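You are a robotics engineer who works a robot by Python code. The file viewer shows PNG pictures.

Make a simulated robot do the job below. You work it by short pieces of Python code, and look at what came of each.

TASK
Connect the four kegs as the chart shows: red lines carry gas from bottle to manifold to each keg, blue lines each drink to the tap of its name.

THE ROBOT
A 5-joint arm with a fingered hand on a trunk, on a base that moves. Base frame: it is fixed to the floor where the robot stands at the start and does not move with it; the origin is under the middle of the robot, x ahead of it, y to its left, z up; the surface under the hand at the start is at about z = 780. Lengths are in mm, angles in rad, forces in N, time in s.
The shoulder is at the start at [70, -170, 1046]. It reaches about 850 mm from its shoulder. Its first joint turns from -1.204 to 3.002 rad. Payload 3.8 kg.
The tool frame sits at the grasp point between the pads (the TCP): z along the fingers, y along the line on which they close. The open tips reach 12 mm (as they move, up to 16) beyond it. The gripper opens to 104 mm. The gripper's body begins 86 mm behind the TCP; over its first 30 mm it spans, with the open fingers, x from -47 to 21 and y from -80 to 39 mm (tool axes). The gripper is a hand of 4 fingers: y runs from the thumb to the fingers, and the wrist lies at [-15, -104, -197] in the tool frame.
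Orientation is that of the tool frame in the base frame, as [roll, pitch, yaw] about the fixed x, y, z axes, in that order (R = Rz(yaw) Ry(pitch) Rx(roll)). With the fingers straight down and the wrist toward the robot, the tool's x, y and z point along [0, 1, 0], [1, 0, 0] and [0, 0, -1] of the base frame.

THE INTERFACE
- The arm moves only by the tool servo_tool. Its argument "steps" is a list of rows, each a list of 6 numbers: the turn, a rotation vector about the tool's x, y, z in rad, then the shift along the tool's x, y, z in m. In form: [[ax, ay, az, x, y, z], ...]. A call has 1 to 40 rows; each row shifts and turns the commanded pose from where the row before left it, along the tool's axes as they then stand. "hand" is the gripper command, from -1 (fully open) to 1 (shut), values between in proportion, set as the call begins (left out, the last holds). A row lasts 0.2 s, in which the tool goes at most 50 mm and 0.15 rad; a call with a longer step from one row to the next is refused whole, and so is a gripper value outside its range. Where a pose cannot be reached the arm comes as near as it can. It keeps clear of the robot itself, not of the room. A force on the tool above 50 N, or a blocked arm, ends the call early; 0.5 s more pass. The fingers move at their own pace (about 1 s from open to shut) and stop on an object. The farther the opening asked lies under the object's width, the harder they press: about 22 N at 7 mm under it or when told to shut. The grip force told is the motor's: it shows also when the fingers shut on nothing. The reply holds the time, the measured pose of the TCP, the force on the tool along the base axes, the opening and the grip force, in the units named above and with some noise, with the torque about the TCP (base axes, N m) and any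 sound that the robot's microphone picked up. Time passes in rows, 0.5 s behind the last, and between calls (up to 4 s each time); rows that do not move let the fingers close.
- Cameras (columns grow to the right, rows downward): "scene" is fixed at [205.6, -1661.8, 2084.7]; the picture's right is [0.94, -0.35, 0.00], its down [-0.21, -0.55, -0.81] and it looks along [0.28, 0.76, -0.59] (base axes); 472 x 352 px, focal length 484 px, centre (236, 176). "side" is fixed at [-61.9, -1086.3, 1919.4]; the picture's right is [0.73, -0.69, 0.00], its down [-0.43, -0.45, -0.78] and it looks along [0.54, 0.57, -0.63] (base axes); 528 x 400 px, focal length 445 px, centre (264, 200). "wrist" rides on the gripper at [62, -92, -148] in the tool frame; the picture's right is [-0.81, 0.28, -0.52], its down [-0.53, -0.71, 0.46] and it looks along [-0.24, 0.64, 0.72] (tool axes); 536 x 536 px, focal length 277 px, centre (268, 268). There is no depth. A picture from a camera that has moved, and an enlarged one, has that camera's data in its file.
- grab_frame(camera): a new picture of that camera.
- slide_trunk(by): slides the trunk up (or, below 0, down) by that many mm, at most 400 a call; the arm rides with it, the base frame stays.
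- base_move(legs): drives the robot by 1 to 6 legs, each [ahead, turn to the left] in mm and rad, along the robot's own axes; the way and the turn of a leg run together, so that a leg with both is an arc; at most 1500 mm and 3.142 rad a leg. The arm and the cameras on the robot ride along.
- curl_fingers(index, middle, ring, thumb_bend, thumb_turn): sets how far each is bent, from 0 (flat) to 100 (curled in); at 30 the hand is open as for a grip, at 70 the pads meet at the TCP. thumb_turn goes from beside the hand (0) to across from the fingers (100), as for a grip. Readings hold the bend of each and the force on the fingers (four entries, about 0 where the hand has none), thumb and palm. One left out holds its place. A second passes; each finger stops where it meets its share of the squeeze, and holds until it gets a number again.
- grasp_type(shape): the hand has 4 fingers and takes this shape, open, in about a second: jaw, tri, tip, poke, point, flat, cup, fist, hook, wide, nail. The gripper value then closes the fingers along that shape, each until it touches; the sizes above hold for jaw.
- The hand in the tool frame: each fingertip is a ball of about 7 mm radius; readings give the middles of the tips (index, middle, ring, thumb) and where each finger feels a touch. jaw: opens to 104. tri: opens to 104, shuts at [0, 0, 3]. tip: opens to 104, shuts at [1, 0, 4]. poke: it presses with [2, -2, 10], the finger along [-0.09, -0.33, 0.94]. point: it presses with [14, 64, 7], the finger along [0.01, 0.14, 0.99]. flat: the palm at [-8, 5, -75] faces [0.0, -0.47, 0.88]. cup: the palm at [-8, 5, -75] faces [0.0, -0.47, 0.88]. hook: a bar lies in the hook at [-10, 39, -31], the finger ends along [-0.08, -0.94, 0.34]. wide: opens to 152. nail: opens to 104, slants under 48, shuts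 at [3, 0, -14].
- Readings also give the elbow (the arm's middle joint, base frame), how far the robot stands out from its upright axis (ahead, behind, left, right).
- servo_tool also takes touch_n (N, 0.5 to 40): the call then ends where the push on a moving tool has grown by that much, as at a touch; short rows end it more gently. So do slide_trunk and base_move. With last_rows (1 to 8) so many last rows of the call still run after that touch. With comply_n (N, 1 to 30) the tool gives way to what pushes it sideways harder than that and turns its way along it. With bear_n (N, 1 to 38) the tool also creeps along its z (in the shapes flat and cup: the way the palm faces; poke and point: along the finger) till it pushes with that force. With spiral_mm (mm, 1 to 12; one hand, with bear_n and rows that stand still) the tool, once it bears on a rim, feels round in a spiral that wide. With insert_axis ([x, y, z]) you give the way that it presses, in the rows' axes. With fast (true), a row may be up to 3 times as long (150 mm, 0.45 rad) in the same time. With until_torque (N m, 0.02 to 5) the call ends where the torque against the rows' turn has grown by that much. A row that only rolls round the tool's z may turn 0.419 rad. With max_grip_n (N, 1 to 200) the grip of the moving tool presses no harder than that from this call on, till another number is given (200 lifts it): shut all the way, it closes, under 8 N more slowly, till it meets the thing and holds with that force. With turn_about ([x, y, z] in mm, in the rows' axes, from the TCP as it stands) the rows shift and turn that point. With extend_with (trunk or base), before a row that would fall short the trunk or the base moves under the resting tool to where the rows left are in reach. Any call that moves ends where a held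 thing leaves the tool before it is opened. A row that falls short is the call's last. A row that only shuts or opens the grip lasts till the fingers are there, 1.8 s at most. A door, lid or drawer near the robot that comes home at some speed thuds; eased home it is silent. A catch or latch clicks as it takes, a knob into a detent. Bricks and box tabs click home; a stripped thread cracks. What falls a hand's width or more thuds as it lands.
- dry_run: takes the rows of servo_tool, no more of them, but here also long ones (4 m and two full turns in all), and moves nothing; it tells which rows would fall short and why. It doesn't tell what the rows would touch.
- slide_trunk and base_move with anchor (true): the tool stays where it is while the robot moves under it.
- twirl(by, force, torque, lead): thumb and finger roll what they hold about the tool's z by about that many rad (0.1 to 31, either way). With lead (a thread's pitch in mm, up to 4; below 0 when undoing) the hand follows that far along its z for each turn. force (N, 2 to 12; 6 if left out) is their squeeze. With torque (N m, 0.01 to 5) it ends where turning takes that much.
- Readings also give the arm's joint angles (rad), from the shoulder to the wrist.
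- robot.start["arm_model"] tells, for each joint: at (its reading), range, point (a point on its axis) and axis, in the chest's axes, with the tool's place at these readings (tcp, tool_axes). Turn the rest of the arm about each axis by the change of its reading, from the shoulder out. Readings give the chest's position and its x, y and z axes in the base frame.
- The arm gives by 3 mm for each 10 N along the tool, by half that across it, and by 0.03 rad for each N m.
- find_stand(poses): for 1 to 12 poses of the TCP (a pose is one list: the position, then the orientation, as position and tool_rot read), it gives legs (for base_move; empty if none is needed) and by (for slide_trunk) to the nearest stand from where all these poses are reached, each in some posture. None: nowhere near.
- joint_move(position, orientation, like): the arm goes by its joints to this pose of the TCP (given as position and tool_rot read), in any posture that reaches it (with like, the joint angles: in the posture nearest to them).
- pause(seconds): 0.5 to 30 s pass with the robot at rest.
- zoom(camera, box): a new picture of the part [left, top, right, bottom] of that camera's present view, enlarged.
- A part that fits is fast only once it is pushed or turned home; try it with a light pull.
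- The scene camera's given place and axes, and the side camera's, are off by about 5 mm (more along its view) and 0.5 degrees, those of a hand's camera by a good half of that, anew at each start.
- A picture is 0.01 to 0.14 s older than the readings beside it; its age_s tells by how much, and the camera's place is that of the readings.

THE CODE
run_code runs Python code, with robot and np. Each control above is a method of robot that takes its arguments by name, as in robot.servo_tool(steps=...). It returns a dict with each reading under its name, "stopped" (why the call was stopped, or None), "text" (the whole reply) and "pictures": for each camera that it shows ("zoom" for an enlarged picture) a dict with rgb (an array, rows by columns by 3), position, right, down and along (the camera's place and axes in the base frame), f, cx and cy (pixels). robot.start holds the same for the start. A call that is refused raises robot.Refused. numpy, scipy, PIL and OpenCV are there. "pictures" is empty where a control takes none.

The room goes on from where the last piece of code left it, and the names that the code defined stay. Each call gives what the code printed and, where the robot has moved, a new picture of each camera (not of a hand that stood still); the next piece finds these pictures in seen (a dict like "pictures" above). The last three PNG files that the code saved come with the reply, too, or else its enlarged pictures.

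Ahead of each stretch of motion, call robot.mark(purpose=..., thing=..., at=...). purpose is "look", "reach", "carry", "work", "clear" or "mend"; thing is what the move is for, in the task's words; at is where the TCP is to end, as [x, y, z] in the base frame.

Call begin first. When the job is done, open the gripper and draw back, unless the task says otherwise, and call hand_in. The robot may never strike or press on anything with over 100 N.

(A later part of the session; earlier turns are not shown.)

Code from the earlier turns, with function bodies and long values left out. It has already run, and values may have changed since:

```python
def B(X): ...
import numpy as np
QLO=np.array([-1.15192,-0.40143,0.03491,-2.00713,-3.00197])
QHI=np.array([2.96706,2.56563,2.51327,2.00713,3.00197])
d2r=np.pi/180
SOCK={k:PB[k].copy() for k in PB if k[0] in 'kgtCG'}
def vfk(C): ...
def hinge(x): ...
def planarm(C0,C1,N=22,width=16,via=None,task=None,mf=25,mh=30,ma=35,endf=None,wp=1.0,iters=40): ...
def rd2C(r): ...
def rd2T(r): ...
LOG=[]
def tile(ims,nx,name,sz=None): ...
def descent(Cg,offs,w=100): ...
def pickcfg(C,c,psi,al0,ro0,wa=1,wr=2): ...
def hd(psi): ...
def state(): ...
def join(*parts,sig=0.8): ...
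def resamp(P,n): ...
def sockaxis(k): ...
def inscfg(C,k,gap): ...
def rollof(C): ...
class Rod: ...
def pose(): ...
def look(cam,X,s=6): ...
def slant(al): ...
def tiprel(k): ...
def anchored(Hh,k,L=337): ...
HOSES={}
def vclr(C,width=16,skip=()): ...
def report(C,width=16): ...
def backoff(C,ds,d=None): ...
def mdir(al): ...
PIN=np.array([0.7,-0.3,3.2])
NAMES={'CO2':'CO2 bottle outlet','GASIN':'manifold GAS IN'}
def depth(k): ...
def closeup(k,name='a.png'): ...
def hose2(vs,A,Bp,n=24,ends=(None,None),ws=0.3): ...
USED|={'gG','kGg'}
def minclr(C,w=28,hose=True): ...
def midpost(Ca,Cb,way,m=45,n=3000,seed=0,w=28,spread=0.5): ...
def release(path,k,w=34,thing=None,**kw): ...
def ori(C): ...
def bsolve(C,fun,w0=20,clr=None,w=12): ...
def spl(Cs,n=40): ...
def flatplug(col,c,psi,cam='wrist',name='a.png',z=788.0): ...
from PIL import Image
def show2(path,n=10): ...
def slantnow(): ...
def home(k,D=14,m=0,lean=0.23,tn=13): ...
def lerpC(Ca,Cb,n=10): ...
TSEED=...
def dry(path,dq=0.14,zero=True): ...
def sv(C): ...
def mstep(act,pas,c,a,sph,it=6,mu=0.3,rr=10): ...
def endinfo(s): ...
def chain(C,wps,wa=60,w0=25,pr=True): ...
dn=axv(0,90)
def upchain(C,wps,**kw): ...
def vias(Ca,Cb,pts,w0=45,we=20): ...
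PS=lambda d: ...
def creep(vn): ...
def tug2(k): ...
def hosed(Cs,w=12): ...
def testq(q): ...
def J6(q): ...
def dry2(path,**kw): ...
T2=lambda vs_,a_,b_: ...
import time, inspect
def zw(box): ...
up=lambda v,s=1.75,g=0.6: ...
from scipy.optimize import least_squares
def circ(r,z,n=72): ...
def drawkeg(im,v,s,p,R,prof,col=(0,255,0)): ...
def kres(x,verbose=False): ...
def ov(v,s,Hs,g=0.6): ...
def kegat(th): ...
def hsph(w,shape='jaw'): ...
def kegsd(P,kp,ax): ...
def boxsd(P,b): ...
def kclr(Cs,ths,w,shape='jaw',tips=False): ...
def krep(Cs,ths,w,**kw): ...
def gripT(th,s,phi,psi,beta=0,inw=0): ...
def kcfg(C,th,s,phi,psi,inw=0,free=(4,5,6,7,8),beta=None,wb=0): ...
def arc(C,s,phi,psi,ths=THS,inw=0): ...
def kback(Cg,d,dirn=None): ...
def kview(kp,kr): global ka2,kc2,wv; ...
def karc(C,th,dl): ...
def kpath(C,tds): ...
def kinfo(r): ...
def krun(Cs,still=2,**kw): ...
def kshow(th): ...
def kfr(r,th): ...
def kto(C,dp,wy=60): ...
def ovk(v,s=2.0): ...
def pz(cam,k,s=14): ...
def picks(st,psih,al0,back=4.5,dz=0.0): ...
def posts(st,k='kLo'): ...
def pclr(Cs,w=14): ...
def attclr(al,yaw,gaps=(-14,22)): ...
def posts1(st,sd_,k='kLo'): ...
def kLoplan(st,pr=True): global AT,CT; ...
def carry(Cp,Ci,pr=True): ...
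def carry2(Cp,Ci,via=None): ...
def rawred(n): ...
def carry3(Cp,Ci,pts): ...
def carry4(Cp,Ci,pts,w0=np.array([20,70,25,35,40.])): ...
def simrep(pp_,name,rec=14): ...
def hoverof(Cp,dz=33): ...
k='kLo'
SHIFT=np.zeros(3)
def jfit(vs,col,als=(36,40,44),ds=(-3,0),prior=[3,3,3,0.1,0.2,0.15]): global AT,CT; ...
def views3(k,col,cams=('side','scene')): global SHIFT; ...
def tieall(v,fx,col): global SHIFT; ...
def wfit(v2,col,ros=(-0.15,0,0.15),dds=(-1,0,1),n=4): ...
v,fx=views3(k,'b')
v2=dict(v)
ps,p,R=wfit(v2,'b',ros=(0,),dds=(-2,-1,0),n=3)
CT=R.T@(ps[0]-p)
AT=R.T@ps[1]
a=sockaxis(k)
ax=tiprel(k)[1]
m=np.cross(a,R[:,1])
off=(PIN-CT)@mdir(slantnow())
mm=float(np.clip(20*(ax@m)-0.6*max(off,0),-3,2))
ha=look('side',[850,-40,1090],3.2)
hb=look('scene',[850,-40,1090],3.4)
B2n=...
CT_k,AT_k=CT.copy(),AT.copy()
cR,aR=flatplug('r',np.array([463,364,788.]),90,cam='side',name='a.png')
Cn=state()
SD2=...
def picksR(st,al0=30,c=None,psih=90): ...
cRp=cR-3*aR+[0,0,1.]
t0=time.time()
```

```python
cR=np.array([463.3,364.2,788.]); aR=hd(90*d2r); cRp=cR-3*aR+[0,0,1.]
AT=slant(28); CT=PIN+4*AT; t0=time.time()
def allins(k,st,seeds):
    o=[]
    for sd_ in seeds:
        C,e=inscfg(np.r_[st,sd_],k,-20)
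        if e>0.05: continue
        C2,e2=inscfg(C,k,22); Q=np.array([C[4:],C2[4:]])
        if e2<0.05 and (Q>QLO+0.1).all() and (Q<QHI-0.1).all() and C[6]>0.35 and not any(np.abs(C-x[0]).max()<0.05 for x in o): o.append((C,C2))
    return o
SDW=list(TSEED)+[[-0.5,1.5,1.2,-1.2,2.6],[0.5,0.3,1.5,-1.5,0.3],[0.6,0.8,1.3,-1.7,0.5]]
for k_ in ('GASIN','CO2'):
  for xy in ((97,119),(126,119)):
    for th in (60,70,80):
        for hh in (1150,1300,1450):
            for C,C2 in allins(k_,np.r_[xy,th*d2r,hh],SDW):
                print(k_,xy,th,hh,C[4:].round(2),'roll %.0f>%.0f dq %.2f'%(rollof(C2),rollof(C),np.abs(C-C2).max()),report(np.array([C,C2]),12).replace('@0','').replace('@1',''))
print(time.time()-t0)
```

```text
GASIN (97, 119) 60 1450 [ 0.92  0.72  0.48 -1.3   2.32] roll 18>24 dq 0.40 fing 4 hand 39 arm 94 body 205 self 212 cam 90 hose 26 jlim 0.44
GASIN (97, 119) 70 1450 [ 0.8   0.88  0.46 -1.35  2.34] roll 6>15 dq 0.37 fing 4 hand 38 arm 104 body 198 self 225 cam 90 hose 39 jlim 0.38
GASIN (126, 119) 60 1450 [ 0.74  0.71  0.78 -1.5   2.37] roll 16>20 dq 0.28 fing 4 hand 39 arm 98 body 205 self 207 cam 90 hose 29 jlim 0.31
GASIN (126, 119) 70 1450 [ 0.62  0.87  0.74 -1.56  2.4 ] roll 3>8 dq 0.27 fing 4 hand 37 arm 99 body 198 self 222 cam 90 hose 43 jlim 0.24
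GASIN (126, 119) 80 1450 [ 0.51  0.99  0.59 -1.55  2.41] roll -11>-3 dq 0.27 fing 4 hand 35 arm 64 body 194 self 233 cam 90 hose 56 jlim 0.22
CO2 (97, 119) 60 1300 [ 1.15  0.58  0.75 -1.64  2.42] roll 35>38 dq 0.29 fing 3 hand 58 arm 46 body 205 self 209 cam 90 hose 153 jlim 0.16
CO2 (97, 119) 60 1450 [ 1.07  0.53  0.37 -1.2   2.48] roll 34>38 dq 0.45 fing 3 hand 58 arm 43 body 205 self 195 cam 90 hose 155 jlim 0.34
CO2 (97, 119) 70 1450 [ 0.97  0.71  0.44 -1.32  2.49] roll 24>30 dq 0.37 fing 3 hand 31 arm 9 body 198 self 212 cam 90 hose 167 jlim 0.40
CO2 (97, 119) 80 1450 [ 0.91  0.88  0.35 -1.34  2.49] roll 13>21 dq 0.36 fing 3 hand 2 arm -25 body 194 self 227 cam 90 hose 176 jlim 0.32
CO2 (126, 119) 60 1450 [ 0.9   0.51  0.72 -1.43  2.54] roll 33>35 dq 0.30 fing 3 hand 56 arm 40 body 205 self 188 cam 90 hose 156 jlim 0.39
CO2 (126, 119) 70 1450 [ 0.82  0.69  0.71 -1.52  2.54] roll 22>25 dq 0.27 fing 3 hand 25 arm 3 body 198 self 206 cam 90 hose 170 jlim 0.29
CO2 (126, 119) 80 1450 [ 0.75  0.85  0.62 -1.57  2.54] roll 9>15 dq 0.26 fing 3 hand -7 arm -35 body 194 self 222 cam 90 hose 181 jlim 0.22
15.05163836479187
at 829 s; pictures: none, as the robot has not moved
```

```python
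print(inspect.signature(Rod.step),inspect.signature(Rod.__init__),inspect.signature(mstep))
def hangsim(k_,out=120,side=0):
    S=SOCK[k_]; t=np.linspace(0,1,30)[:,None]; P=resamp(np.array([S+[-35-out-20,side,-245],S+[-35-out,side*0.7,-130],S+[-35-out*0.6,side*0.2,-25],S+[-35,0,0]]),26)
    s=anchored(P,k_,337)
    for i in range(150): s.step(None,None,None)
    return s
for k_ in ('GASIN','CO2'):
    try:
        s=hangsim(k_); print(k_,endinfo(s),s.X[::3].round().tolist())
    except Exception as e: print(k_,repr(e))
```

```text
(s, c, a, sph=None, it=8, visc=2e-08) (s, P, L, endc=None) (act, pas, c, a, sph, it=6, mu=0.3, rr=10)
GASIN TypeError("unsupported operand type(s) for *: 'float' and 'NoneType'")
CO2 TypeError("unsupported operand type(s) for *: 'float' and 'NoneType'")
at 829 s; pictures: none, as the robot has not moved
```

```python
import dis
def usesname(nm):
    out=[]
    def walk(co):
        if any(i.opname=='LOAD_GLOBAL' and i.argval==nm for i in dis.get_instructions(co)): return True
        return any(walk(c) for c in co.co_consts if hasattr(c,'co_code'))
    for n,f in list(globals().items()):
        if hasattr(f,'__code__') and walk(f.__code__): out.append(n)
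    return out
for nm in ('circ','up','ov','carry','arc','posts','picks','pz','A','A_','B_','KP','KR','TIPS','THS','UPZ','SD2','SDW','hs','top','mid','ex','prof','ka','kb','kc','kd','ku','pc','Rc','pg','Rg','Pk'): print(nm,usesname(nm))
```

```text
circ ['drawplug', 'drawkeg', 'kres']
up ['ov', 'kview', 'ovk']
ov []
carry []
arc []
posts []
picks []
pz []
A []
A_ []
B_ []
KP []
KR []
TIPS ['kclr']
THS []
UPZ ['kclr']
SD2 ['picks', 'picksR']
SDW []
hs []
top []
mid []
ex []
prof ['kview']
ka ['kres']
kb ['kres']
kc ['kres']
kd ['kres']
ku ['gripT', 'kfr']
pc ['kto']
Rc ['kto']
pg []
Rg []
Pk []
at 829 s; pictures: none, as the robot has not moved
```

```python
def hangsim(k_,out=120,side=0):
    S=SOCK[k_]; P=resamp(np.array([S+[-35,0,0],S+[-35-out*0.6,side*0.2,-25],S+[-35-out,side*0.7,-130],S+[-35-out-20,side,-245]]),26)
    s=Rod(P,337); s.rest(S-13.3*sockaxis(k_),sockaxis(k_),None,n=250); return s
for k_ in ('GASIN','CO2'):
    s=hangsim(k_); print(k_,endinfo(s),s.X[::3].round().tolist())
```

```text
GASIN free end [727. 253. 806.] heading -180 dip 62 [[950.0, 253.0, 1084.0], [897.0, 254.0, 1076.0], [856.0, 254.0, 1047.0], [826.0, 254.0, 1007.0], [802.0, 254.0, 962.0], [781.0, 254.0, 916.0], [760.0, 253.0, 870.0], [737.0, 253.0, 825.0], [715.0, 253.0, 783.0]]
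CO2 free end [701. 409. 807.] heading -180 dip 67 [[910.0, 409.0, 1091.0], [858.0, 409.0, 1084.0], [817.0, 409.0, 1054.0], [788.0, 409.0, 1013.0], [765.0, 409.0, 968.0], [746.0, 409.0, 921.0], [728.0, 409.0, 873.0], [710.0, 409.0, 826.0], [691.0, 408.0, 783.0]]
at 829 s; pictures: none, as the robot has not moved
```

```python
def ins1(k_,st,sd):
    C,e=inscfg(np.r_[st,sd],k_,-20)
    if e>0.05: return None
    C2,e2=inscfg(C,k_,15); Q=np.array([C[4:],C2[4:]])
    if e2<0.05 and (Q>QLO+0.08).all() and (Q<QHI-0.08).all() and C[6]>0.35:
        c_=vclr(np.array([C,C2]),12); return C,C2,min(c_['hand'].min(),c_['arm'].min()),c_['hose'].min()
t0=time.time()
for sl in (28,):
  AT=slant(sl); CT=PIN+4*AT
  for xy in ((60,119),(80,119),(100,119)):
    print(xy,'slant',sl)
    for th in (58,64,70,76):
        s='%d'%th
        for hh in (1250,1300,1350,1400,1450):
            st=np.r_[xy,th*d2r,hh]; g=ins1('GASIN',st,[0.9,0.8,0.6,-1.5,2.3]); c2=ins1('CO2',st,[1.1,0.58,0.75,-1.6,2.4])
            s+=' |%-14s %-14s'%tuple(('r%.0f c%.0f q4%.1f'%(rollof(x[0]),x[2],x[0][7]) if x else '.') for x in (g,c2))
        print(s)
print(time.time()-t0)
```

```text
(60, 119) slant 28
58 |r38 c42 q4-1.5 .              |r35 c42 q4-1.4 .              |.              .              |.              .              |.              .             
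64 |r33 c42 q4-1.5 r44 c53 q4-1.5 |r30 c41 q4-1.5 r42 c46 q4-1.4 |.              .              |.              .              |.              .             
70 |r29 c41 q4-1.6 r40 c38 q4-1.6 |r25 c40 q4-1.5 r37 c29 q4-1.5 |.              .              |.              .              |.              .             
76 |r24 c39 q4-1.6 r36 c21 q4-1.6 |r20 c39 q4-1.5 r33 c11 q4-1.5 |.              .              |.              .              |.              .             
(80, 119) slant 28
58 |r32 c41 q4-1.7 r44 c59 q4-1.6 |r29 c41 q4-1.6 r42 c56 q4-1.5 |r28 c40 q4-1.5 r41 c53 q4-1.4 |r29 c41 q4-1.3 .              |.              .             
64 |r27 c40 q4-1.7 r40 c47 q4-1.7 |r24 c39 q4-1.6 r37 c39 q4-1.6 |r23 c39 q4-1.5 r36 c35 q4-1.5 |r23 c39 q4-1.4 r37 c34 q4-1.3 |.              .             
70 |r21 c39 q4-1.7 r35 c29 q4-1.7 |r18 c38 q4-1.6 r33 c21 q4-1.6 |r17 c38 q4-1.5 r31 c16 q4-1.5 |r17 c38 q4-1.4 r32 c15 q4-1.4 |.              .             
76 |r15 c38 q4-1.7 r31 c11 q4-1.7 |r11 c37 q4-1.6 r28 c1 q4-1.7  |r10 c37 q4-1.5 r26 c-4 q4-1.5 |r12 c37 q4-1.4 r27 c-5 q4-1.4 |.              .             
(100, 119) slant 28
58 |.              r41 c58 q4-1.7 |r26 c40 q4-1.7 r40 c53 q4-1.6 |r25 c39 q4-1.6 r39 c50 q4-1.5 |r24 c39 q4-1.5 r38 c49 q4-1.4 |r26 c40 q4-1.3 r40 c50 q4-1.2
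64 |.              .              |r20 c39 q4-1.7 r35 c34 q4-1.7 |r18 c38 q4-1.6 r33 c30 q4-1.6 |r18 c38 q4-1.5 r33 c29 q4-1.5 |r20 c39 q4-1.4 r34 c31 q4-1.3
70 |.              .              |.              r30 c14 q4-1.7 |r12 c37 q4-1.7 r28 c10 q4-1.6 |r12 c37 q4-1.5 r28 c8 q4-1.5  |r14 c38 q4-1.4 r29 c10 q4-1.3
76 |.              .              |.              .              |r4 c36 q4-1.7  r22 c-12 q4-1.7 |r5 c36 q4-1.5  r22 c-13 q4-1.6 |r8 c36 q4-1.4  r24 c-10 q4-1.4
6.548019170761108
at 829 s; pictures: none, as the robot has not moved
```

```python
for i in range(1,len(LOG)):
    a_,b_=LOG[i-1],LOG[i]
    if b_['gripper_force']>3 and a_['gripper_force']<3:
        p,R=rd2T(b_); c=p+R@PIN
        if c[2]<830:
            C=rd2C(b_); nx=LOG[i+1]; nx2=LOG[i+2]; tips=np.array(b_['fingertips'])[[0,3]]@R.T+p
            print(i,b_['time_s'],c.round(1),ori(C),'w',b_['grip_width'],'gf',b_['gripper_force'],nx['gripper_force'],nx2['gripper_force'],'tips z',tips[:,2].round(1),'F',B(b_['ft_force']).round(1),'Fpre',B(a_['ft_force']).round(1),'w0',a_['grip_width'])
for th in (95,100,105,110):
    for hh in (1240,1280,1320):
        for C,al,ro in picksR(np.r_[Cn[:2],th*d2r,hh],c=cRp,al0=28):
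            print(th,hh,C[4:].round(2),'al %.0f ro %.0f sv %.2f'%(al,ro,sv(C)),report(C,28).replace('@0',''))
```

```text
5 17.0 [ 743.8 -115.3  791.1] psi 90 al 23 ro -4 w 11.2 gf 9.8 10.0 9.7 tips z [791.5 790.4] F [-1.2 -0.2  0.3] Fpre [ 0.2 -0.4  0.8] w0 25.4
20 78.1 [ 746.1 -230.3  812.7] psi 183 al -47 ro 1 w 11.6 gf 22.1 21.9 22.3 tips z [812.1 813.9] F [ 0.1 -0.6  0.7] Fpre [-0.1  0.6 -0.3] w0 29.2
42 135.0 [ 948.9 -370.3  792.4] psi 94 al 48 ro 6 w 11.7 gf 14.6 9.7 9.9 tips z [791.2 793. ] F [0.8 0.2 2.8] Fpre [ 1.  -1.3  5.8] w0 29.0
50 158.0 [ 780.1 -284.3  790.1] psi 166 al -51 ro -0 w 8.3 gf 22.4 21.6 0.0 tips z [789.8 791.9] F [0.  4.2 0.2] Fpre [-1.1  0.   1.1] w0 25.7
55 168.3 [ 782.6 -283.9  790. ] psi 171 al -59 ro -0 w 0.0 gf 3.9 4.5 0.1 tips z [788.6 790.7] F [ 0.8 -0.2  0. ] Fpre [-0.3 -0.9 -1. ] w0 28.4
60 180.4 [ 754.7 -306.9  789.1] psi 193 al -54 ro -0 w 13.0 gf 7.9 6.5 2.7 tips z [788.8 790.5] F [ 1.  -0.7  0.2] Fpre [-0.  -0.2 -0.5] w0 28.2
64 200.7 [ 663.8 -200.8  789.7] psi 98 al 42 ro -0 w 10.5 gf 11.6 10.0 9.7 tips z [788.5 788.7] F [ 3.2 -2.  12.2] Fpre [-0.3  1.6  5.2] w0 27.5
78 242.6 [ 734.5 -346.6  819.2] psi 185 al -43 ro -3 w 15.8 gf 22.7 22.3 21.9 tips z [820.  819.5] F [-0.1 -0.3 -0.2] Fpre [-0.2 -1.2 -0.1] w0 35.4
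90 287.1 [954.4 277.2 790.4] psi 110 al -38 ro -0 w 8.3 gf 7.0 7.8 0.0 tips z [789.4 790.3] F [1.2 0.1 0.4] Fpre [-0.3  0.5  1.2] w0 28.9
94 298.4 [780.2 387.2 790.5] psi 123 al 40 ro -0 w 9.5 gf 15.0 9.2 9.9 tips z [789.5 790.5] F [-0.6 -1.6  3.1] Fpre [-0.5  0.2  0.7] w0 30.3
109 334.8 [783.1 152.2 810.3] psi 196 al -67 ro 5 w 11.3 gf 10.9 0.1 22.2 tips z [808.4 813. ] F [0.6 0.8 1.1] Fpre [-1.   0.7  0.2] w0 30.2
111 337.8 [779.1 151.2 810.9] psi 196 al -66 ro 5 w 12.0 gf 22.2 21.4 22.2 tips z [808.5 813. ] F [0.4 0.4 0.4] Fpre [-1.   0.  -0.2] w0 25.1
120 360.9 [680.4 408.  790. ] psi 90 al 44 ro 2 w 8.9 gf 22.4 9.8 10.0 tips z [789.1 790.8] F [ 1.1 -0.3  2.8] Fpre [ 0.4 -0.9  2.6] w0 27.9
131 391.2 [753.9 -22.9 810.2] psi 172 al -56 ro 15 w 10.2 gf 22.2 22.0 21.8 tips z [806.8 814.4] F [0.3 0.3 0.9] Fpre [-0.4 -0.5 -0.2] w0 23.4
155 433.1 [691.8 269.1 790. ] psi 90 al 42 ro 1 w 9.6 gf 10.3 10.0 9.9 tips z [788.8 789.5] F [-0.   0.4  0.4] Fpre [0.4 0.3 0.5] w0 29.6
164 459.1 [742.8 343.1 791.2] psi 90 al 28 ro -3 w 10.2 gf 10.7 10.0 10.4 tips z [791.6 790.6] F [0.7 0.5 0.5] Fpre [-0.4 -0.9  2.1] w0 29.2
179 507.6 [619.7  79.7 789.9] psi 93 al 36 ro -1 w 10.9 gf 10.1 9.9 9.5 tips z [791.8 789.2] F [0.9 0.5 0.2] Fpre [ 0.3 -0.2 -0.3] w0 31.8
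190 542.9 [ 712.9 -103.3  792. ] psi 106 al 23 ro 0 w 7.1 gf 10.3 0.1 0.1 tips z [791.3 791.1] F [-0.4 -0.5  0.2] Fpre [ 0.6 -0.2 -0.4] w0 28.3
193 547.1 [ 714.6 -101.6  795.1] psi 106 al 23 ro -0 w 11.0 gf 21.8 21.9 21.7 tips z [794.7 794.6] F [ 0.3 -0.5  1.4] Fpre [ 0.   0.7 -0.2] w0 26.8
207 587.9 [516.  136.4 789.9] psi 88 al 43 ro 1 w 11.8 gf 10.1 10.1 9.9 tips z [790.1 790.6] F [-0.9  0.2  0.2] Fpre [0.5 0.  2.1] w0 15.7
224 671.3 [711.5 -39.1 791.4] psi 131 al 34 ro 0 w 9.8 gf 22.2 22.1 22.0 tips z [791.1 792. ] F [-1.  -0.1  0.3] Fpre [ 0.4  0.  -0.3] w0 25.1
245 720.3 [601.  381.6 790.2] psi 94 al 45 ro 2 w 10.3 gf 10.4 10.3 9.4 tips z [790.3 790.7] F [0.3 0.2 1.2] Fpre [ 0.6 -0.5  1.8] w0 23.9
279 813.6 [697.6  17.8 794.3] psi 106 al 18 ro 0 w 10.1 gf 21.5 21.8 21.9 tips z [793.9 795.3] F [-0.7  0.2 -0.4] Fpre [ 0.2  0.6 -0.2] w0 26.2
95 1240 [-0.33  0.72  2.05 -1.53  2.11] al 22 ro 4 sv 0.39 fing -1 hand 63 arm 149 body 360 self 199 cam 90 hose 225 jlim 0.47
95 1280 [-0.3   0.65  1.92 -1.44  2.05] al 20 ro 6 sv 0.44 fing -2 hand 64 arm 155 body 360 self 190 cam 90 hose 240 jlim 0.57
95 1320 [-0.27  0.59  1.78 -1.34  2.  ] al 18 ro 9 sv 0.48 fing -2 hand 65 arm 160 body 360 self 183 cam 90 hose 255 jlim 0.67
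100 1240 [-0.48  0.84  2.07 -1.5   2.34] al 24 ro 2 sv 0.34 fing 0 hand 62 arm 143 body 361 self 213 cam 90 hose 194 jlim 0.44
100 1280 [-0.43  0.75  1.94 -1.43  2.23] al 21 ro 4 sv 0.40 fing -1 hand 65 arm 151 body 361 self 201 cam 90 hose 216 jlim 0.57
100 1320 [-0.38  0.67  1.8  -1.34  2.15] al 18 ro 6 sv 0.45 fing -1 hand 66 arm 157 body 361 self 192 cam 90 hose 236 jlim 0.67
105 1240 [-0.66  0.98  2.09 -1.46  2.61] al 26 ro 0 sv 0.28 fing 1 hand 60 arm 137 body 363 self 229 cam 90 hose 173 jlim 0.39
105 1280 [-0.57  0.85  1.96 -1.4   2.45] al 22 ro 2 sv 0.35 fing 0 hand 64 arm 146 body 363 self 213 cam 90 hose 198 jlim 0.55
105 1320 [-0.5   0.75  1.82 -1.33  2.33] al 19 ro 4 sv 0.42 fing -1 hand 66 arm 153 body 363 self 201 cam 90 hose 222 jlim 0.66
110 1280 [-0.73  0.95  1.97 -1.36  2.68] al 24 ro 1 sv 0.31 fing 0 hand 62 arm 142 body 365 self 225 cam 90 hose 191 jlim 0.32
110 1320 [-0.63  0.82  1.83 -1.3   2.52] al 21 ro 2 sv 0.38 fing -0 hand 66 arm 150 body 365 self 210 cam 90 hose 214 jlim 0.48
at 829 s; pictures: none, as the robot has not moved
```

```python
CT,AT=CT_k.copy(),AT_k.copy(); Cn=state(); k='kLo'
for th in (90,92,94,96,98):
    for C,al,ro in picksR(np.r_[Cn[:2],th*d2r,Cn[3]],c=cRp,al0=32): print(th,C[4:].round(2),'al %.0f ro %.0f sv %.2f'%(al,ro,sv(C)),report(C,28).replace('@0',''))
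stR=np.r_[Cn[:2],94*d2r,Cn[3]]; CpR=picksR(stR,c=cRp,al0=32)[0][0]; ChR=descent(CpR,[np.array([0,0,16.]),np.array([0,0,32.])])[-1]; print('hover',ChR[4:].round(2),ori(ChR),sv(ChR))
R=pose()[1]; bo=backoff(Cn,[10,25,45],d=-R[:,2]+np.array([0,0,0.25]))
USED.discard('kLo'); print(report(bo,28),hosed(bo,28)); USED.add('kLo')
oc=chain(bo[-1],[((815,100,1090),dn),((775,90,1150),dn)],wa=15,w0=40); print(hosed(oc,28))
way=np.array([np.r_[Cn[:2],t*d2r,Cn[3]] for t in (46.8,58,70,82,97)])
qm=midpost(oc[-1],ChR,way,m=60); print([vfk(np.r_[s,qm])[0][0].round().tolist() for s in way],sv(np.r_[way[0],qm]))
```

```text
90 [-0.24  0.74  2.26 -1.68  2.06] al 29 ro 3 sv 0.34 fing -0 hand 56 arm 71 body 338 self 204 cam 90 hose 241 jlim 0.26
92 [-0.31  0.81  2.27 -1.66  2.17] al 30 ro 2 sv 0.31 fing 0 hand 55 arm 88 body 338 self 212 cam 90 hose 220 jlim 0.24
94 [-0.38  0.89  2.28 -1.64  2.29] al 31 ro 1 sv 0.28 fing 1 hand 54 arm 110 body 339 self 220 cam 90 hose 198 jlim 0.23
96 [-0.47  0.97  2.3  -1.62  2.43] al 32 ro -0 sv 0.24 fing 1 hand 53 arm 125 body 340 self 229 cam 90 hose 174 jlim 0.22
98 [-0.58  1.07  2.31 -1.59  2.6 ] al 34 ro -1 sv 0.21 fing 1 hand 51 arm 121 body 340 self 240 cam 90 hose 153 jlim 0.21
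hover [-0.35  0.93  2.36 -1.75  2.3 ] psi 89 al 32 ro -2 0.2661021978143247
fing 37@0 hand 85@0 arm 167@0 body 309@0 self 224@0 cam 90@0 hose -10@0 jlim 0.17  R5 8(s32) R2 -10(s42) B4 14(s40) B2 12(s19) plug 6
   [ 815.  100. 1090.] [ 0.05  0.29 -0.96] [-0.34  2.13  1.86 -0.33  1.2 ] y [0.05 0.96 0.26] fing 114 hand 180 arm 222 body 309 self 243 cam 90 hose 20 jlim 0.44
   [ 775.   90. 1150.] [ 0.28  0.4  -0.87] [-0.14  2.    2.15 -0.76  1.06] y [0.11 0.9  0.42] fing 180 hand 243 arm 273 body 309 self 251 cam 90 hose 48 jlim 0.36
 R5 18(s3) R2 20(s24) B4 19(s3) plug 84
mid cost 2.91 [-0.33  1.07  2.36 -1.62  2.14]
[[668.0, -33.0, 867.0], [654.0, 82.0, 867.0], [614.0, 200.0, 867.0], [551.0, 306.0, 867.0], [443.0, 417.0, 867.0]] 0.19343377493611177
at 829 s; pictures: none, as the robot has not moved
```

```python
oc=chain(bo[-1],[((812,100,1085),dn),((765,88,1135),dn)],wa=40,w0=30); Cm=np.r_[Cn[:4],qm]
cands=[]
for via in (None,[np.array([-0.3,1.4,1.9,-0.2,1.3])],[np.array([-0.2,1.9,2.2,-1.5,1.8])],[np.array([-0.25,1.2,2.0,-0.7,1.5])]):
    pp_,cst=planarm(oc[-1],Cm,via=via,width=28,mo=35); full=join(np.vstack([Cn,bo,oc,pp_[1:]]),sig=0.5)
    print(int(cst),'sv %.2f'%min(sv(C) for C in full[::2]),report(full[len(full)//5:],28),dry(full)); cands.append(full)
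show2(cands[0],12)
```

```text
[ 812.  101. 1085.] [ 0.12  0.17 -0.98] [-0.34  2.12  1.87 -0.31  1.03] y [-0.04  0.99  0.14] fing 111 hand 172 arm 220 body 309 self 243 cam 90 hose 18 jlim 0.44
   [ 765.   88. 1135.] [ 0.37  0.23 -0.9 ] [-0.19  2.04  2.2  -0.82  0.89] y [0.06 0.97 0.24] fing 172 hand 228 arm 276 body 309 self 249 cam 90 hose 42 jlim 0.31
11270 sv 0.01 fing 72@72 hand 129@65 arm 154@72 body 309@0 self 238@72 cam 90@72 hose 28@36 jlim 0.07 ok 25
10468 sv 0.06 fing 72@75 hand 131@68 arm 154@75 body 309@0 self 236@64 cam 90@75 hose 28@0 jlim 0.08 ok 26
13223 sv 0.06 fing 72@72 hand 130@67 arm 154@72 body 309@0 self 238@72 cam 90@72 hose 28@0 jlim 0.08 ok 25
10470 sv 0.06 fing 72@75 hand 131@68 arm 154@75 body 309@0 self 236@64 cam 90@75 hose 28@0 jlim 0.08 ok 26
[ 873.  103. 1005.] [ 0.02 -0.02 -1.  ] [-0.74  2.41  1.55 -0.22  1.36] y [ 0.11  0.99 -0.05] clr 2
[ 828.  100. 1064.] [ 0.09  0.11 -0.99] [-0.45  2.22  1.8  -0.29  1.14] y [0.01 1.   0.08] clr 28
[ 795.   99. 1105.] [ 0.23  0.21 -0.95] [-0.28  2.09  2.01 -0.52  0.97] y [-0.    0.98  0.18] clr 42
[ 763.   89. 1129.] [ 0.34  0.26 -0.9 ] [-0.2   2.03  2.2  -0.82  0.92] y [0.07 0.96 0.27] clr 56
[ 738.   79. 1110.] [ 0.27  0.41 -0.87] [-0.18  1.93  2.32 -0.99  1.05] y [0.19 0.88 0.44] clr 53
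[ 725.   60. 1085.] [ 0.23  0.54 -0.81] [-0.19  1.82  2.39 -1.17  1.19] y [0.36 0.74 0.56] clr 54
[ 718.   33. 1053.] [ 0.24  0.66 -0.71] [-0.21  1.69  2.43 -1.35  1.34] y [0.54 0.54 0.64] clr 49
[ 715.   10. 1020.] [ 0.27  0.74 -0.62] [-0.23  1.58  2.44 -1.47  1.48] y [0.69 0.33 0.65] clr 50
[710.  -4. 983.] [ 0.31  0.81 -0.5 ] [-0.26  1.46  2.43 -1.53  1.63] y [0.79 0.1  0.61] clr 62
[700. -12. 945.] [ 0.38  0.85 -0.37] [-0.28  1.33  2.41 -1.57  1.79] y [ 0.85 -0.12  0.52] clr 83
[688. -20. 907.] [ 0.47  0.85 -0.25] [-0.3   1.21  2.39 -1.6   1.95] y [ 0.86 -0.33  0.38] clr 88
[674. -28. 864.] [ 0.6   0.79 -0.14] [-0.33  1.07  2.36 -1.62  2.14] y [ 0.82 -0.54  0.2 ] clr 74
at 829 s; pictures: scene, wrist, side
```

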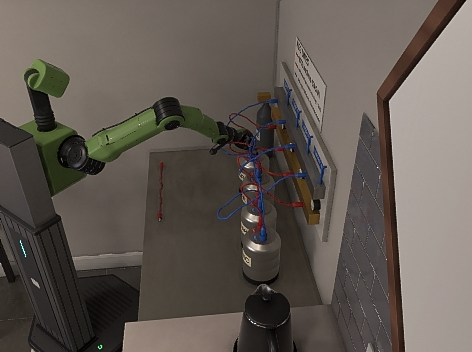

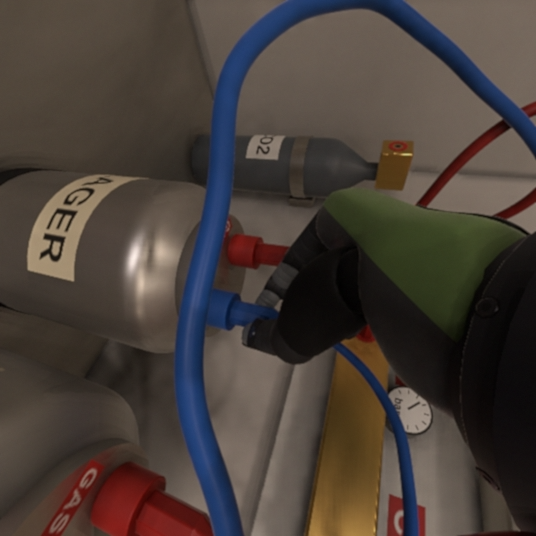

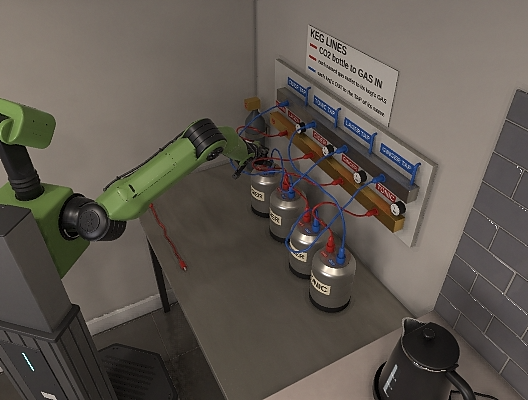

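```python
for q3 in (1.7,2.0,2.3):
    print('q3',q3,'q4:',np.arange(-1.8,0.1,0.3).round(1))
    for q2 in (1.0,1.2,1.4,1.57,1.75,2.0): print('  ',q2,[round(sv(np.r_[Cn[:4],-0.25,q2,q3,q4,1.4]),2) for q4 in np.arange(-1.8,0.1,0.3)])
```

```text
q3 1.7 q4: [-1.8 -1.5 -1.2 -0.9 -0.6 -0.3  0. ]
   1.0 [np.float64(0.43), np.float64(0.36), np.float64(0.3), np.float64(0.28), np.float64(0.31), np.float64(0.37), np.float64(0.4)]
   1.2 [np.float64(0.39), np.float64(0.3), np.float64(0.22), np.float64(0.19), np.float64(0.24), np.float64(0.33), np.float64(0.41)]
   1.4 [np.float64(0.37), np.float64(0.25), np.float64(0.14), np.float64(0.09), np.float64(0.18), np.float64(0.29), np.float64(0.41)]
   1.57 [np.float64(0.37), np.float64(0.24), np.float64(0.11), np.float64(0.02), np.float64(0.15), np.float64(0.28), np.float64(0.41)]
   1.75 [np.float64(0.38), np.float64(0.26), np.float64(0.15), np.float64(0.09), np.float64(0.16), np.float64(0.28), np.float64(0.4)]
   2.0 [np.float64(0.42), np.float64(0.33), np.float64(0.26), np.float64(0.22), np.float64(0.24), np.float64(0.31), np.float64(0.39)]
q3 2.0 q4: [-1.8 -1.5 -1.2 -0.9 -0.6 -0.3  0. ]
   1.0 [np.float64(0.37), np.float64(0.3), np.float64(0.24), np.float64(0.24), np.float64(0.28), np.float64(0.36), np.float64(0.42)]
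   1.2 [np.float64(0.32), np.float64(0.23), np.float64(0.16), np.float64(0.17), np.float64(0.25), np.float64(0.35), np.float64(0.42)]
   1.4 [np.float64(0.28), np.float64(0.17), np.float64(0.08), np.float64(0.11), np.float64(0.22), np.float64(0.34), np.float64(0.42)]
   1.57 [np.float64(0.27), np.float64(0.15), np.float64(0.03), np.float64(0.09), np.float64(0.21), np.float64(0.33), np.float64(0.42)]
   1.75 [np.float64(0.29), np.float64(0.18), np.float64(0.09), np.float64(0.11), np.float64(0.21), np.float64(0.33), np.float64(0.42)]
   2.0 [np.float64(0.34), np.float64(0.25), np.float64(0.19), np.float64(0.18), np.float64(0.24), np.float64(0.33), np.float64(0.42)]
q3 2.3 q4: [-1.8 -1.5 -1.2 -0.9 -0.6 -0.3  0. ]
   1.0 [np.float64(0.28), np.float64(0.21), np.float64(0.17), np.float64(0.2), np.float64(0.27), np.float64(0.36), np.float64(0.42)]
   1.2 [np.float64(0.23), np.float64(0.14), np.float64(0.12), np.float64(0.17), np.float64(0.26), np.float64(0.36), np.float64(0.42)]
   1.4 [np.float64(0.19), np.float64(0.09), np.float64(0.07), np.float64(0.16), np.float64(0.26), np.float64(0.36), np.float64(0.42)]
   1.57 [np.float64(0.17), np.float64(0.07), np.float64(0.04), np.float64(0.15), np.float64(0.26), np.float64(0.36), np.float64(0.42)]
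   1.75 [np.float64(0.19), np.float64(0.09), np.float64(0.06), np.float64(0.15), np.float64(0.26), np.float64(0.36), np.float64(0.42)]
   2.0 [np.float64(0.24), np.float64(0.17), np.float64(0.13), np.float64(0.17), np.float64(0.26), np.float64(0.36), np.float64(0.42)]
at 829 s; pictures: none, as the robot has not moved
```

```python
def qv(st,q,t=None,w=np.array([15,120,20,120,30.])):
    C=np.r_[st,q]
    return C if t is None else bsolve(C,lambda p,R:1.0*(p-np.array(t,float)),w0=w)
st0=Cn[:4]
V=[qv(st0,[-0.2,1.95,2.0,-0.25,1.1],(765,95,1135)),qv(st0,[-0.2,1.6,2.15,-0.4,1.3],(700,70,1120)),qv(st0,[-0.25,1.15,2.3,-0.85,1.7],(650,30,1010))]
p1=join(spl(np.vstack([Cn,bo,oc[:1],V]),70),sig=0.4); show2(p1,10); print('sv %.2f'%min(sv(C) for C in p1[::2]),report(p1[len(p1)//5:],28),dry(p1))
qm=V[-1][4:]; wy=np.c_[np.array([np.r_[Cn[:2],t*d2r,Cn[3]] for t in np.linspace(46.8,97,12)]),np.tile(qm,(12,1))]; print('turn',report(wy,28),vfk(wy[-2])[0].round())
p2=join(lerpC(np.r_[stR,qm],ChR,10)); print('down',report(p2,28),'sv %.2f'%min(sv(C) for C in p2))
print(dry(np.vstack([p1,np.c_[np.tile(st0,(len(p2),1)),p2[:,4:]],np.r_[st0,CpR[4:]]])))
```

```text
[ 873.  103. 1005.] [ 0.02 -0.02 -1.  ] [-0.74  2.41  1.55 -0.22  1.36] y [ 0.11  0.99 -0.05] clr 2
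[ 842.  106. 1042.] [ 0.06  0.05 -1.  ] [-0.57  2.32  1.72 -0.28  1.25] y [0.05 1.   0.02] clr 25
[ 813.  101. 1085.] [ 0.12  0.18 -0.98] [-0.34  2.13  1.87 -0.3   1.04] y [-0.04  0.99  0.15] clr 33
[ 790.  109. 1118.] [ 0.07  0.36 -0.93] [-0.19  1.99  1.93 -0.26  1.03] y [-0.08  0.94  0.33] clr 47
[ 758.  117. 1125.] [ 0.07  0.49 -0.87] [-0.08  1.82  2.07 -0.39  0.97] y [-0.08  0.88  0.46] clr 53
[ 729.  118. 1114.] [ 0.13  0.52 -0.84] [-0.05  1.68  2.22 -0.59  0.82] y [-0.06  0.87  0.49] clr 63
[ 701.  109. 1088.] [ 0.15  0.55 -0.82] [-0.04  1.52  2.36 -0.83  0.72] y [0.04 0.84 0.53] clr 66
[ 690.   97. 1052.] [ 0.09  0.6  -0.79] [-0.08  1.41  2.41 -0.97  0.79] y [0.21 0.78 0.58] clr 52
[ 688.   87. 1018.] [ 0.02  0.67 -0.74] [-0.12  1.36  2.41 -1.03  0.92] y [0.36 0.71 0.61] clr 45
[688.  76. 984.] [-0.02  0.74 -0.68] [-0.17  1.32  2.39 -1.07  1.07] y [0.52 0.61 0.61] clr 50
sv 0.12 fing 104@0 hand 163@0 arm 216@0 body 309@0 self 241@0 cam 90@24 hose 14@0 jlim 0.10 ok 16
turn fing -26@11 hand 21@11 arm 163@11 body 309@0 self 252@0 cam 90@10 hose 30@0 jlim 0.12 [[417. 471. 989.]]
down fing -10@0 hand 35@0 arm 118@50 body 339@0 self 225@50 cam 90@50 hose 123@0 jlim 0.12 sv 0.10
ok 30
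at 829 s; pictures: scene, wrist, side
```

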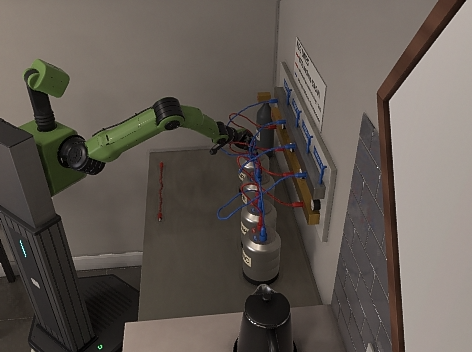

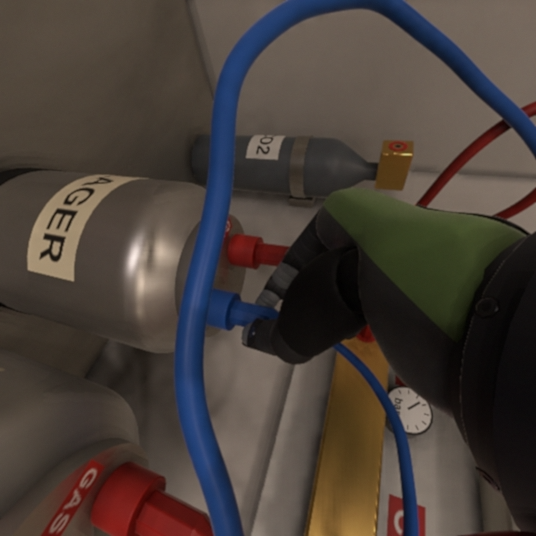

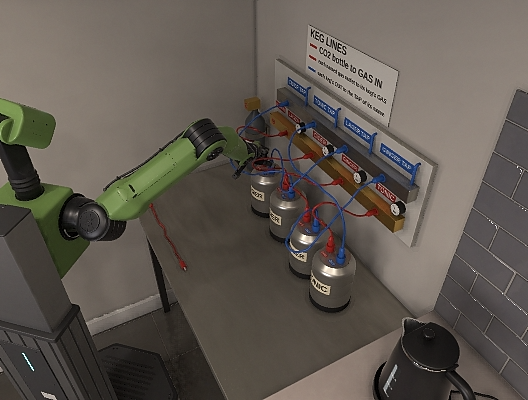

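```python
from scipy.interpolate import BSpline
def sdist(Q): return np.hypot(1.1*(Q[:,1]-1.57),Q[:,3]-np.interp(Q[:,2],[0.5,1.7,2.0,2.3,2.5],[-0.3,-0.93,-1.13,-1.3,-1.42]))
def plan2(C0,C1,init=None,nc=4,n=26,w=28,m=40,mh=28,ms=0.45,wp=1.0,extra=None,nfev=25):
    kn=np.r_[[0]*3,np.linspace(0,1,nc),[1]*3]; Bm=BSpline.design_matrix(np.linspace(0,1-1e-9,n),kn,3).toarray()
    pts=np.array([C0[4:]]+([] if init is None else list(init))+[C1[4:]]); x0=np.array([np.interp(np.linspace(0,1,nc+2)[1:-1],np.linspace(0,1,len(pts)),pts[:,j]) for j in range(5)]).T
    c0=vclr(np.array([C0,C1]),w); ramp=np.minimum(np.linspace(0,1,n),np.linspace(1,0,n))*(n-1)*8
    def mk(x): return np.c_[np.tile(C0[:4],(n,1)),Bm@np.vstack([C0[4:],x.reshape(nc,5),C1[4:]])]
    def f(x):
        Cs=mk(x); c_=vclr(Cs,w); Q=Cs[:,4:]; r=[60*np.diff(Q,axis=0).ravel()*5,wp*np.diff(c_['p'],axis=0).ravel(),300*hinge(ms-sdist(Q)),300*hinge(QLO+0.13-Q).ravel(),300*hinge(Q-QHI+0.13).ravel()]
        for k_,mm in (('fing',m),('hand',m),('arm',m),('self',115),('hose',mh)):
            e0=c0[k_].min(1); lim=np.minimum(mm,np.where(np.arange(n)<n/2,e0[0],e0[1])+ramp); r.append(3*hinge(lim-c_[k_].min(1)))
        if extra: r.append(extra(Cs,c_))
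        return np.concatenate(r)
    s=least_squares(f,x0.ravel(),diff_step=None,x_scale=0.3,max_nfev=nfev,jac='2-point'); return mk(s.x),s.cost
qm=np.array([-0.33,1.03,2.33,-1.62,2.14]); wy=np.c_[np.array([np.r_[Cn[:2],t*d2r,Cn[3]] for t in np.linspace(46.8,97,12)]),np.tile(qm,(12,1))]; print('turn',report(wy,28))
t0=time.time(); cands=[]
for init in ([[-0.2,1.7,2.1,-0.3,1.3],[-0.3,1.1,2.2,-0.7,1.8]],[[-0.1,2.1,2.1,-1.6,1.3],[-0.2,1.55,2.1,-1.85,1.7]]):
    pp_,cst=plan2(oc[0],np.r_[st0,qm],init=np.array(init)); full=join(np.vstack([Cn,bo,pp_]),sig=0.5); cands.append(full)
    print(int(cst),'sv %.2f'%min(sv(C) for C in full[::2]),report(full[len(full)//6:],28),dry(full)); show2(full,9)
print(time.time()-t0)
```

```text
turn fing 55@0 hand 103@11 arm 143@0 body 309@0 self 237@6 cam 90@11 hose 118@3 jlim 0.18
12652 sv 0.12 fing 55@73 hand 116@73 arm 143@73 body 309@0 self 237@73 cam 90@73 hose 20@0 jlim 0.14 ok 24
[ 873.  103. 1005.] [ 0.02 -0.02 -1.  ] [-0.74  2.41  1.55 -0.22  1.36] y [ 0.11  0.99 -0.05] clr 2
[ 818.  100. 1076.] [ 0.1   0.16 -0.98] [-0.38  2.16  1.85 -0.31  1.08] y [-0.01  0.99  0.13] clr 31
[ 768.  107. 1088.] [ 0.02  0.45 -0.89] [-0.22  1.95  2.06 -0.5   1.18] y [0.08 0.9  0.42] clr 46
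[ 715.  119. 1072.] [-0.11  0.69 -0.72] [-0.16  1.76  2.24 -0.67  1.34] y [0.25 0.74 0.63] clr 43
[ 684.  119. 1038.] [-0.18  0.85 -0.5 ] [-0.16  1.55  2.33 -0.82  1.49] y [0.48 0.54 0.69] clr 43
[674. 105. 990.] [-0.13  0.95 -0.29] [-0.2   1.36  2.37 -0.97  1.64] y [0.73 0.31 0.61] clr 49
[674.  74. 937.] [ 0.07  0.99 -0.15] [-0.25  1.21  2.37 -1.15  1.8 ] y [0.89 0.04 0.45] clr 68
[679.  24. 891.] [ 0.35  0.93 -0.13] [-0.29  1.11  2.36 -1.39  1.96] y [ 0.92 -0.27  0.29] clr 93
[673. -34. 846.] [ 0.62  0.77 -0.15] [-0.33  1.03  2.33 -1.62  2.14] y [ 0.8  -0.58  0.16] clr 57
17497 sv 0.14 fing 55@72 hand 116@72 arm 143@72 body 309@0 self 237@72 cam 90@72 hose 21@0 jlim 0.16 ok 24
[ 873.  103. 1005.] [ 0.02 -0.02 -1.  ] [-0.74  2.41  1.55 -0.22  1.36] y [ 0.11  0.99 -0.05] clr 2
[ 820.  100. 1079.] [ 0.11  0.15 -0.98] [-0.39  2.17  1.85 -0.32  1.08] y [-0.01  0.99  0.13] clr 30
[ 822.   82. 1136.] [ 0.26  0.35 -0.9 ] [-0.26  2.1   1.97 -0.64  1.18] y [0.17 0.91 0.37] clr 47
[ 828.   40. 1156.] [ 0.41  0.47 -0.78] [-0.24  2.05  2.06 -1.01  1.33] y [0.36 0.73 0.59] clr 46
[ 813.  -10. 1134.] [ 0.52  0.55 -0.65] [-0.26  1.95  2.16 -1.38  1.51] y [0.51 0.44 0.74] clr 45
[ 782.  -47. 1080.] [ 0.58  0.62 -0.53] [-0.28  1.79  2.27 -1.63  1.69] y [0.61 0.14 0.78] clr 46
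[ 748.  -66. 1003.] [ 0.59  0.69 -0.41] [-0.29  1.55  2.34 -1.74  1.86] y [ 0.72 -0.17  0.68] clr 62
[715. -57. 923.] [ 0.59  0.76 -0.28] [-0.3   1.29  2.35 -1.71  2.  ] y [ 0.79 -0.41  0.46] clr 73
[673. -34. 846.] [ 0.62  0.77 -0.15] [-0.33  1.03  2.33 -1.62  2.14] y [ 0.8  -0.58  0.16] clr 57
15.252249240875244
at 829 s; pictures: scene, wrist, side
```

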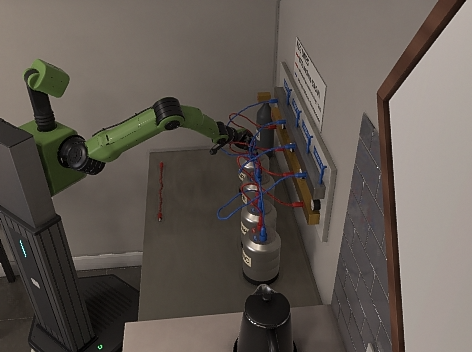

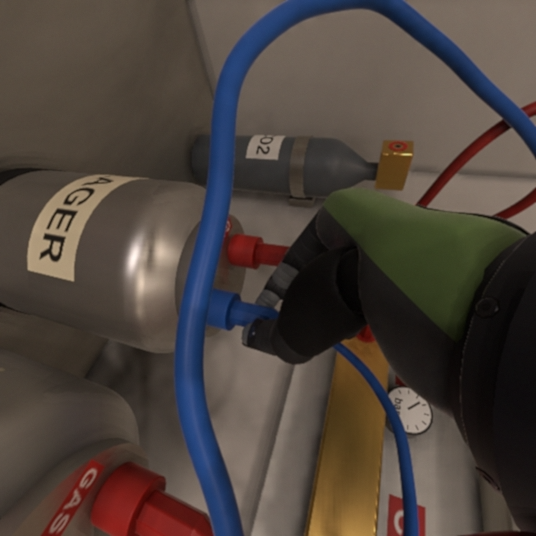

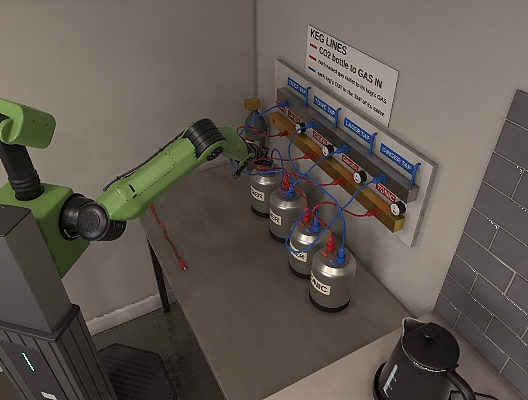

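```python
full=cands[0]; SHIFT=np.zeros(3)
if minclr(full[len(full)//6:],28,hose=False).min()>30:
    r=release(full,'kLo',w=28,thing='the plug in the OUT post of the Lager keg')
    if r and not r['stopped'] and np.abs(rd2C(r)-full[-1])[4:].max()<0.05:
        Cn=state(); wy=np.c_[np.array([np.r_[Cn[:2],t,Cn[3]] for t in np.linspace(Cn[2],97*d2r,12)]),np.tile(Cn[4:],(12,1))]; print('turn',report(wy,28))
ha=look('side',[850,20,1040],2.6); hb=look('scene',[850,20,1040],2.8); tile([up(ha),up(hb,1.95)],2,'a.png')
tile([pz(cm,k_) for cm in ('side','scene') for k_ in ('kLo','kLg','tL','gC')],4,'b.png')
```

```text
t 835.4 stop None | p [668.2 -40.5 849.3] F [ 0.6 -0.3  1. ] T [0.0, -0.01, 0.01] w 28.2 gf 0.1 | base [ 74.2 -47.7] 46.83 h 1158.9 q [-0.34   1.033  2.323 -1.606  2.149] | model err [ 1.1 -1.1  0.8] [-0.    -0.002  0.002]
    {"joints allow a turn about the tool's z of": [0.0, 0.0], 'stops so far': 1}
   rows 25 dq [ 2.357 -0.01   0.003 -0.007  0.014  0.009]
turn fing 54@0 hand 104@11 arm 146@0 body 311@0 self 237@5 cam 90@8 hose 119@3 jlim 0.19
at 835 s; pictures: scene, wrist, side, a.png, b.png
```

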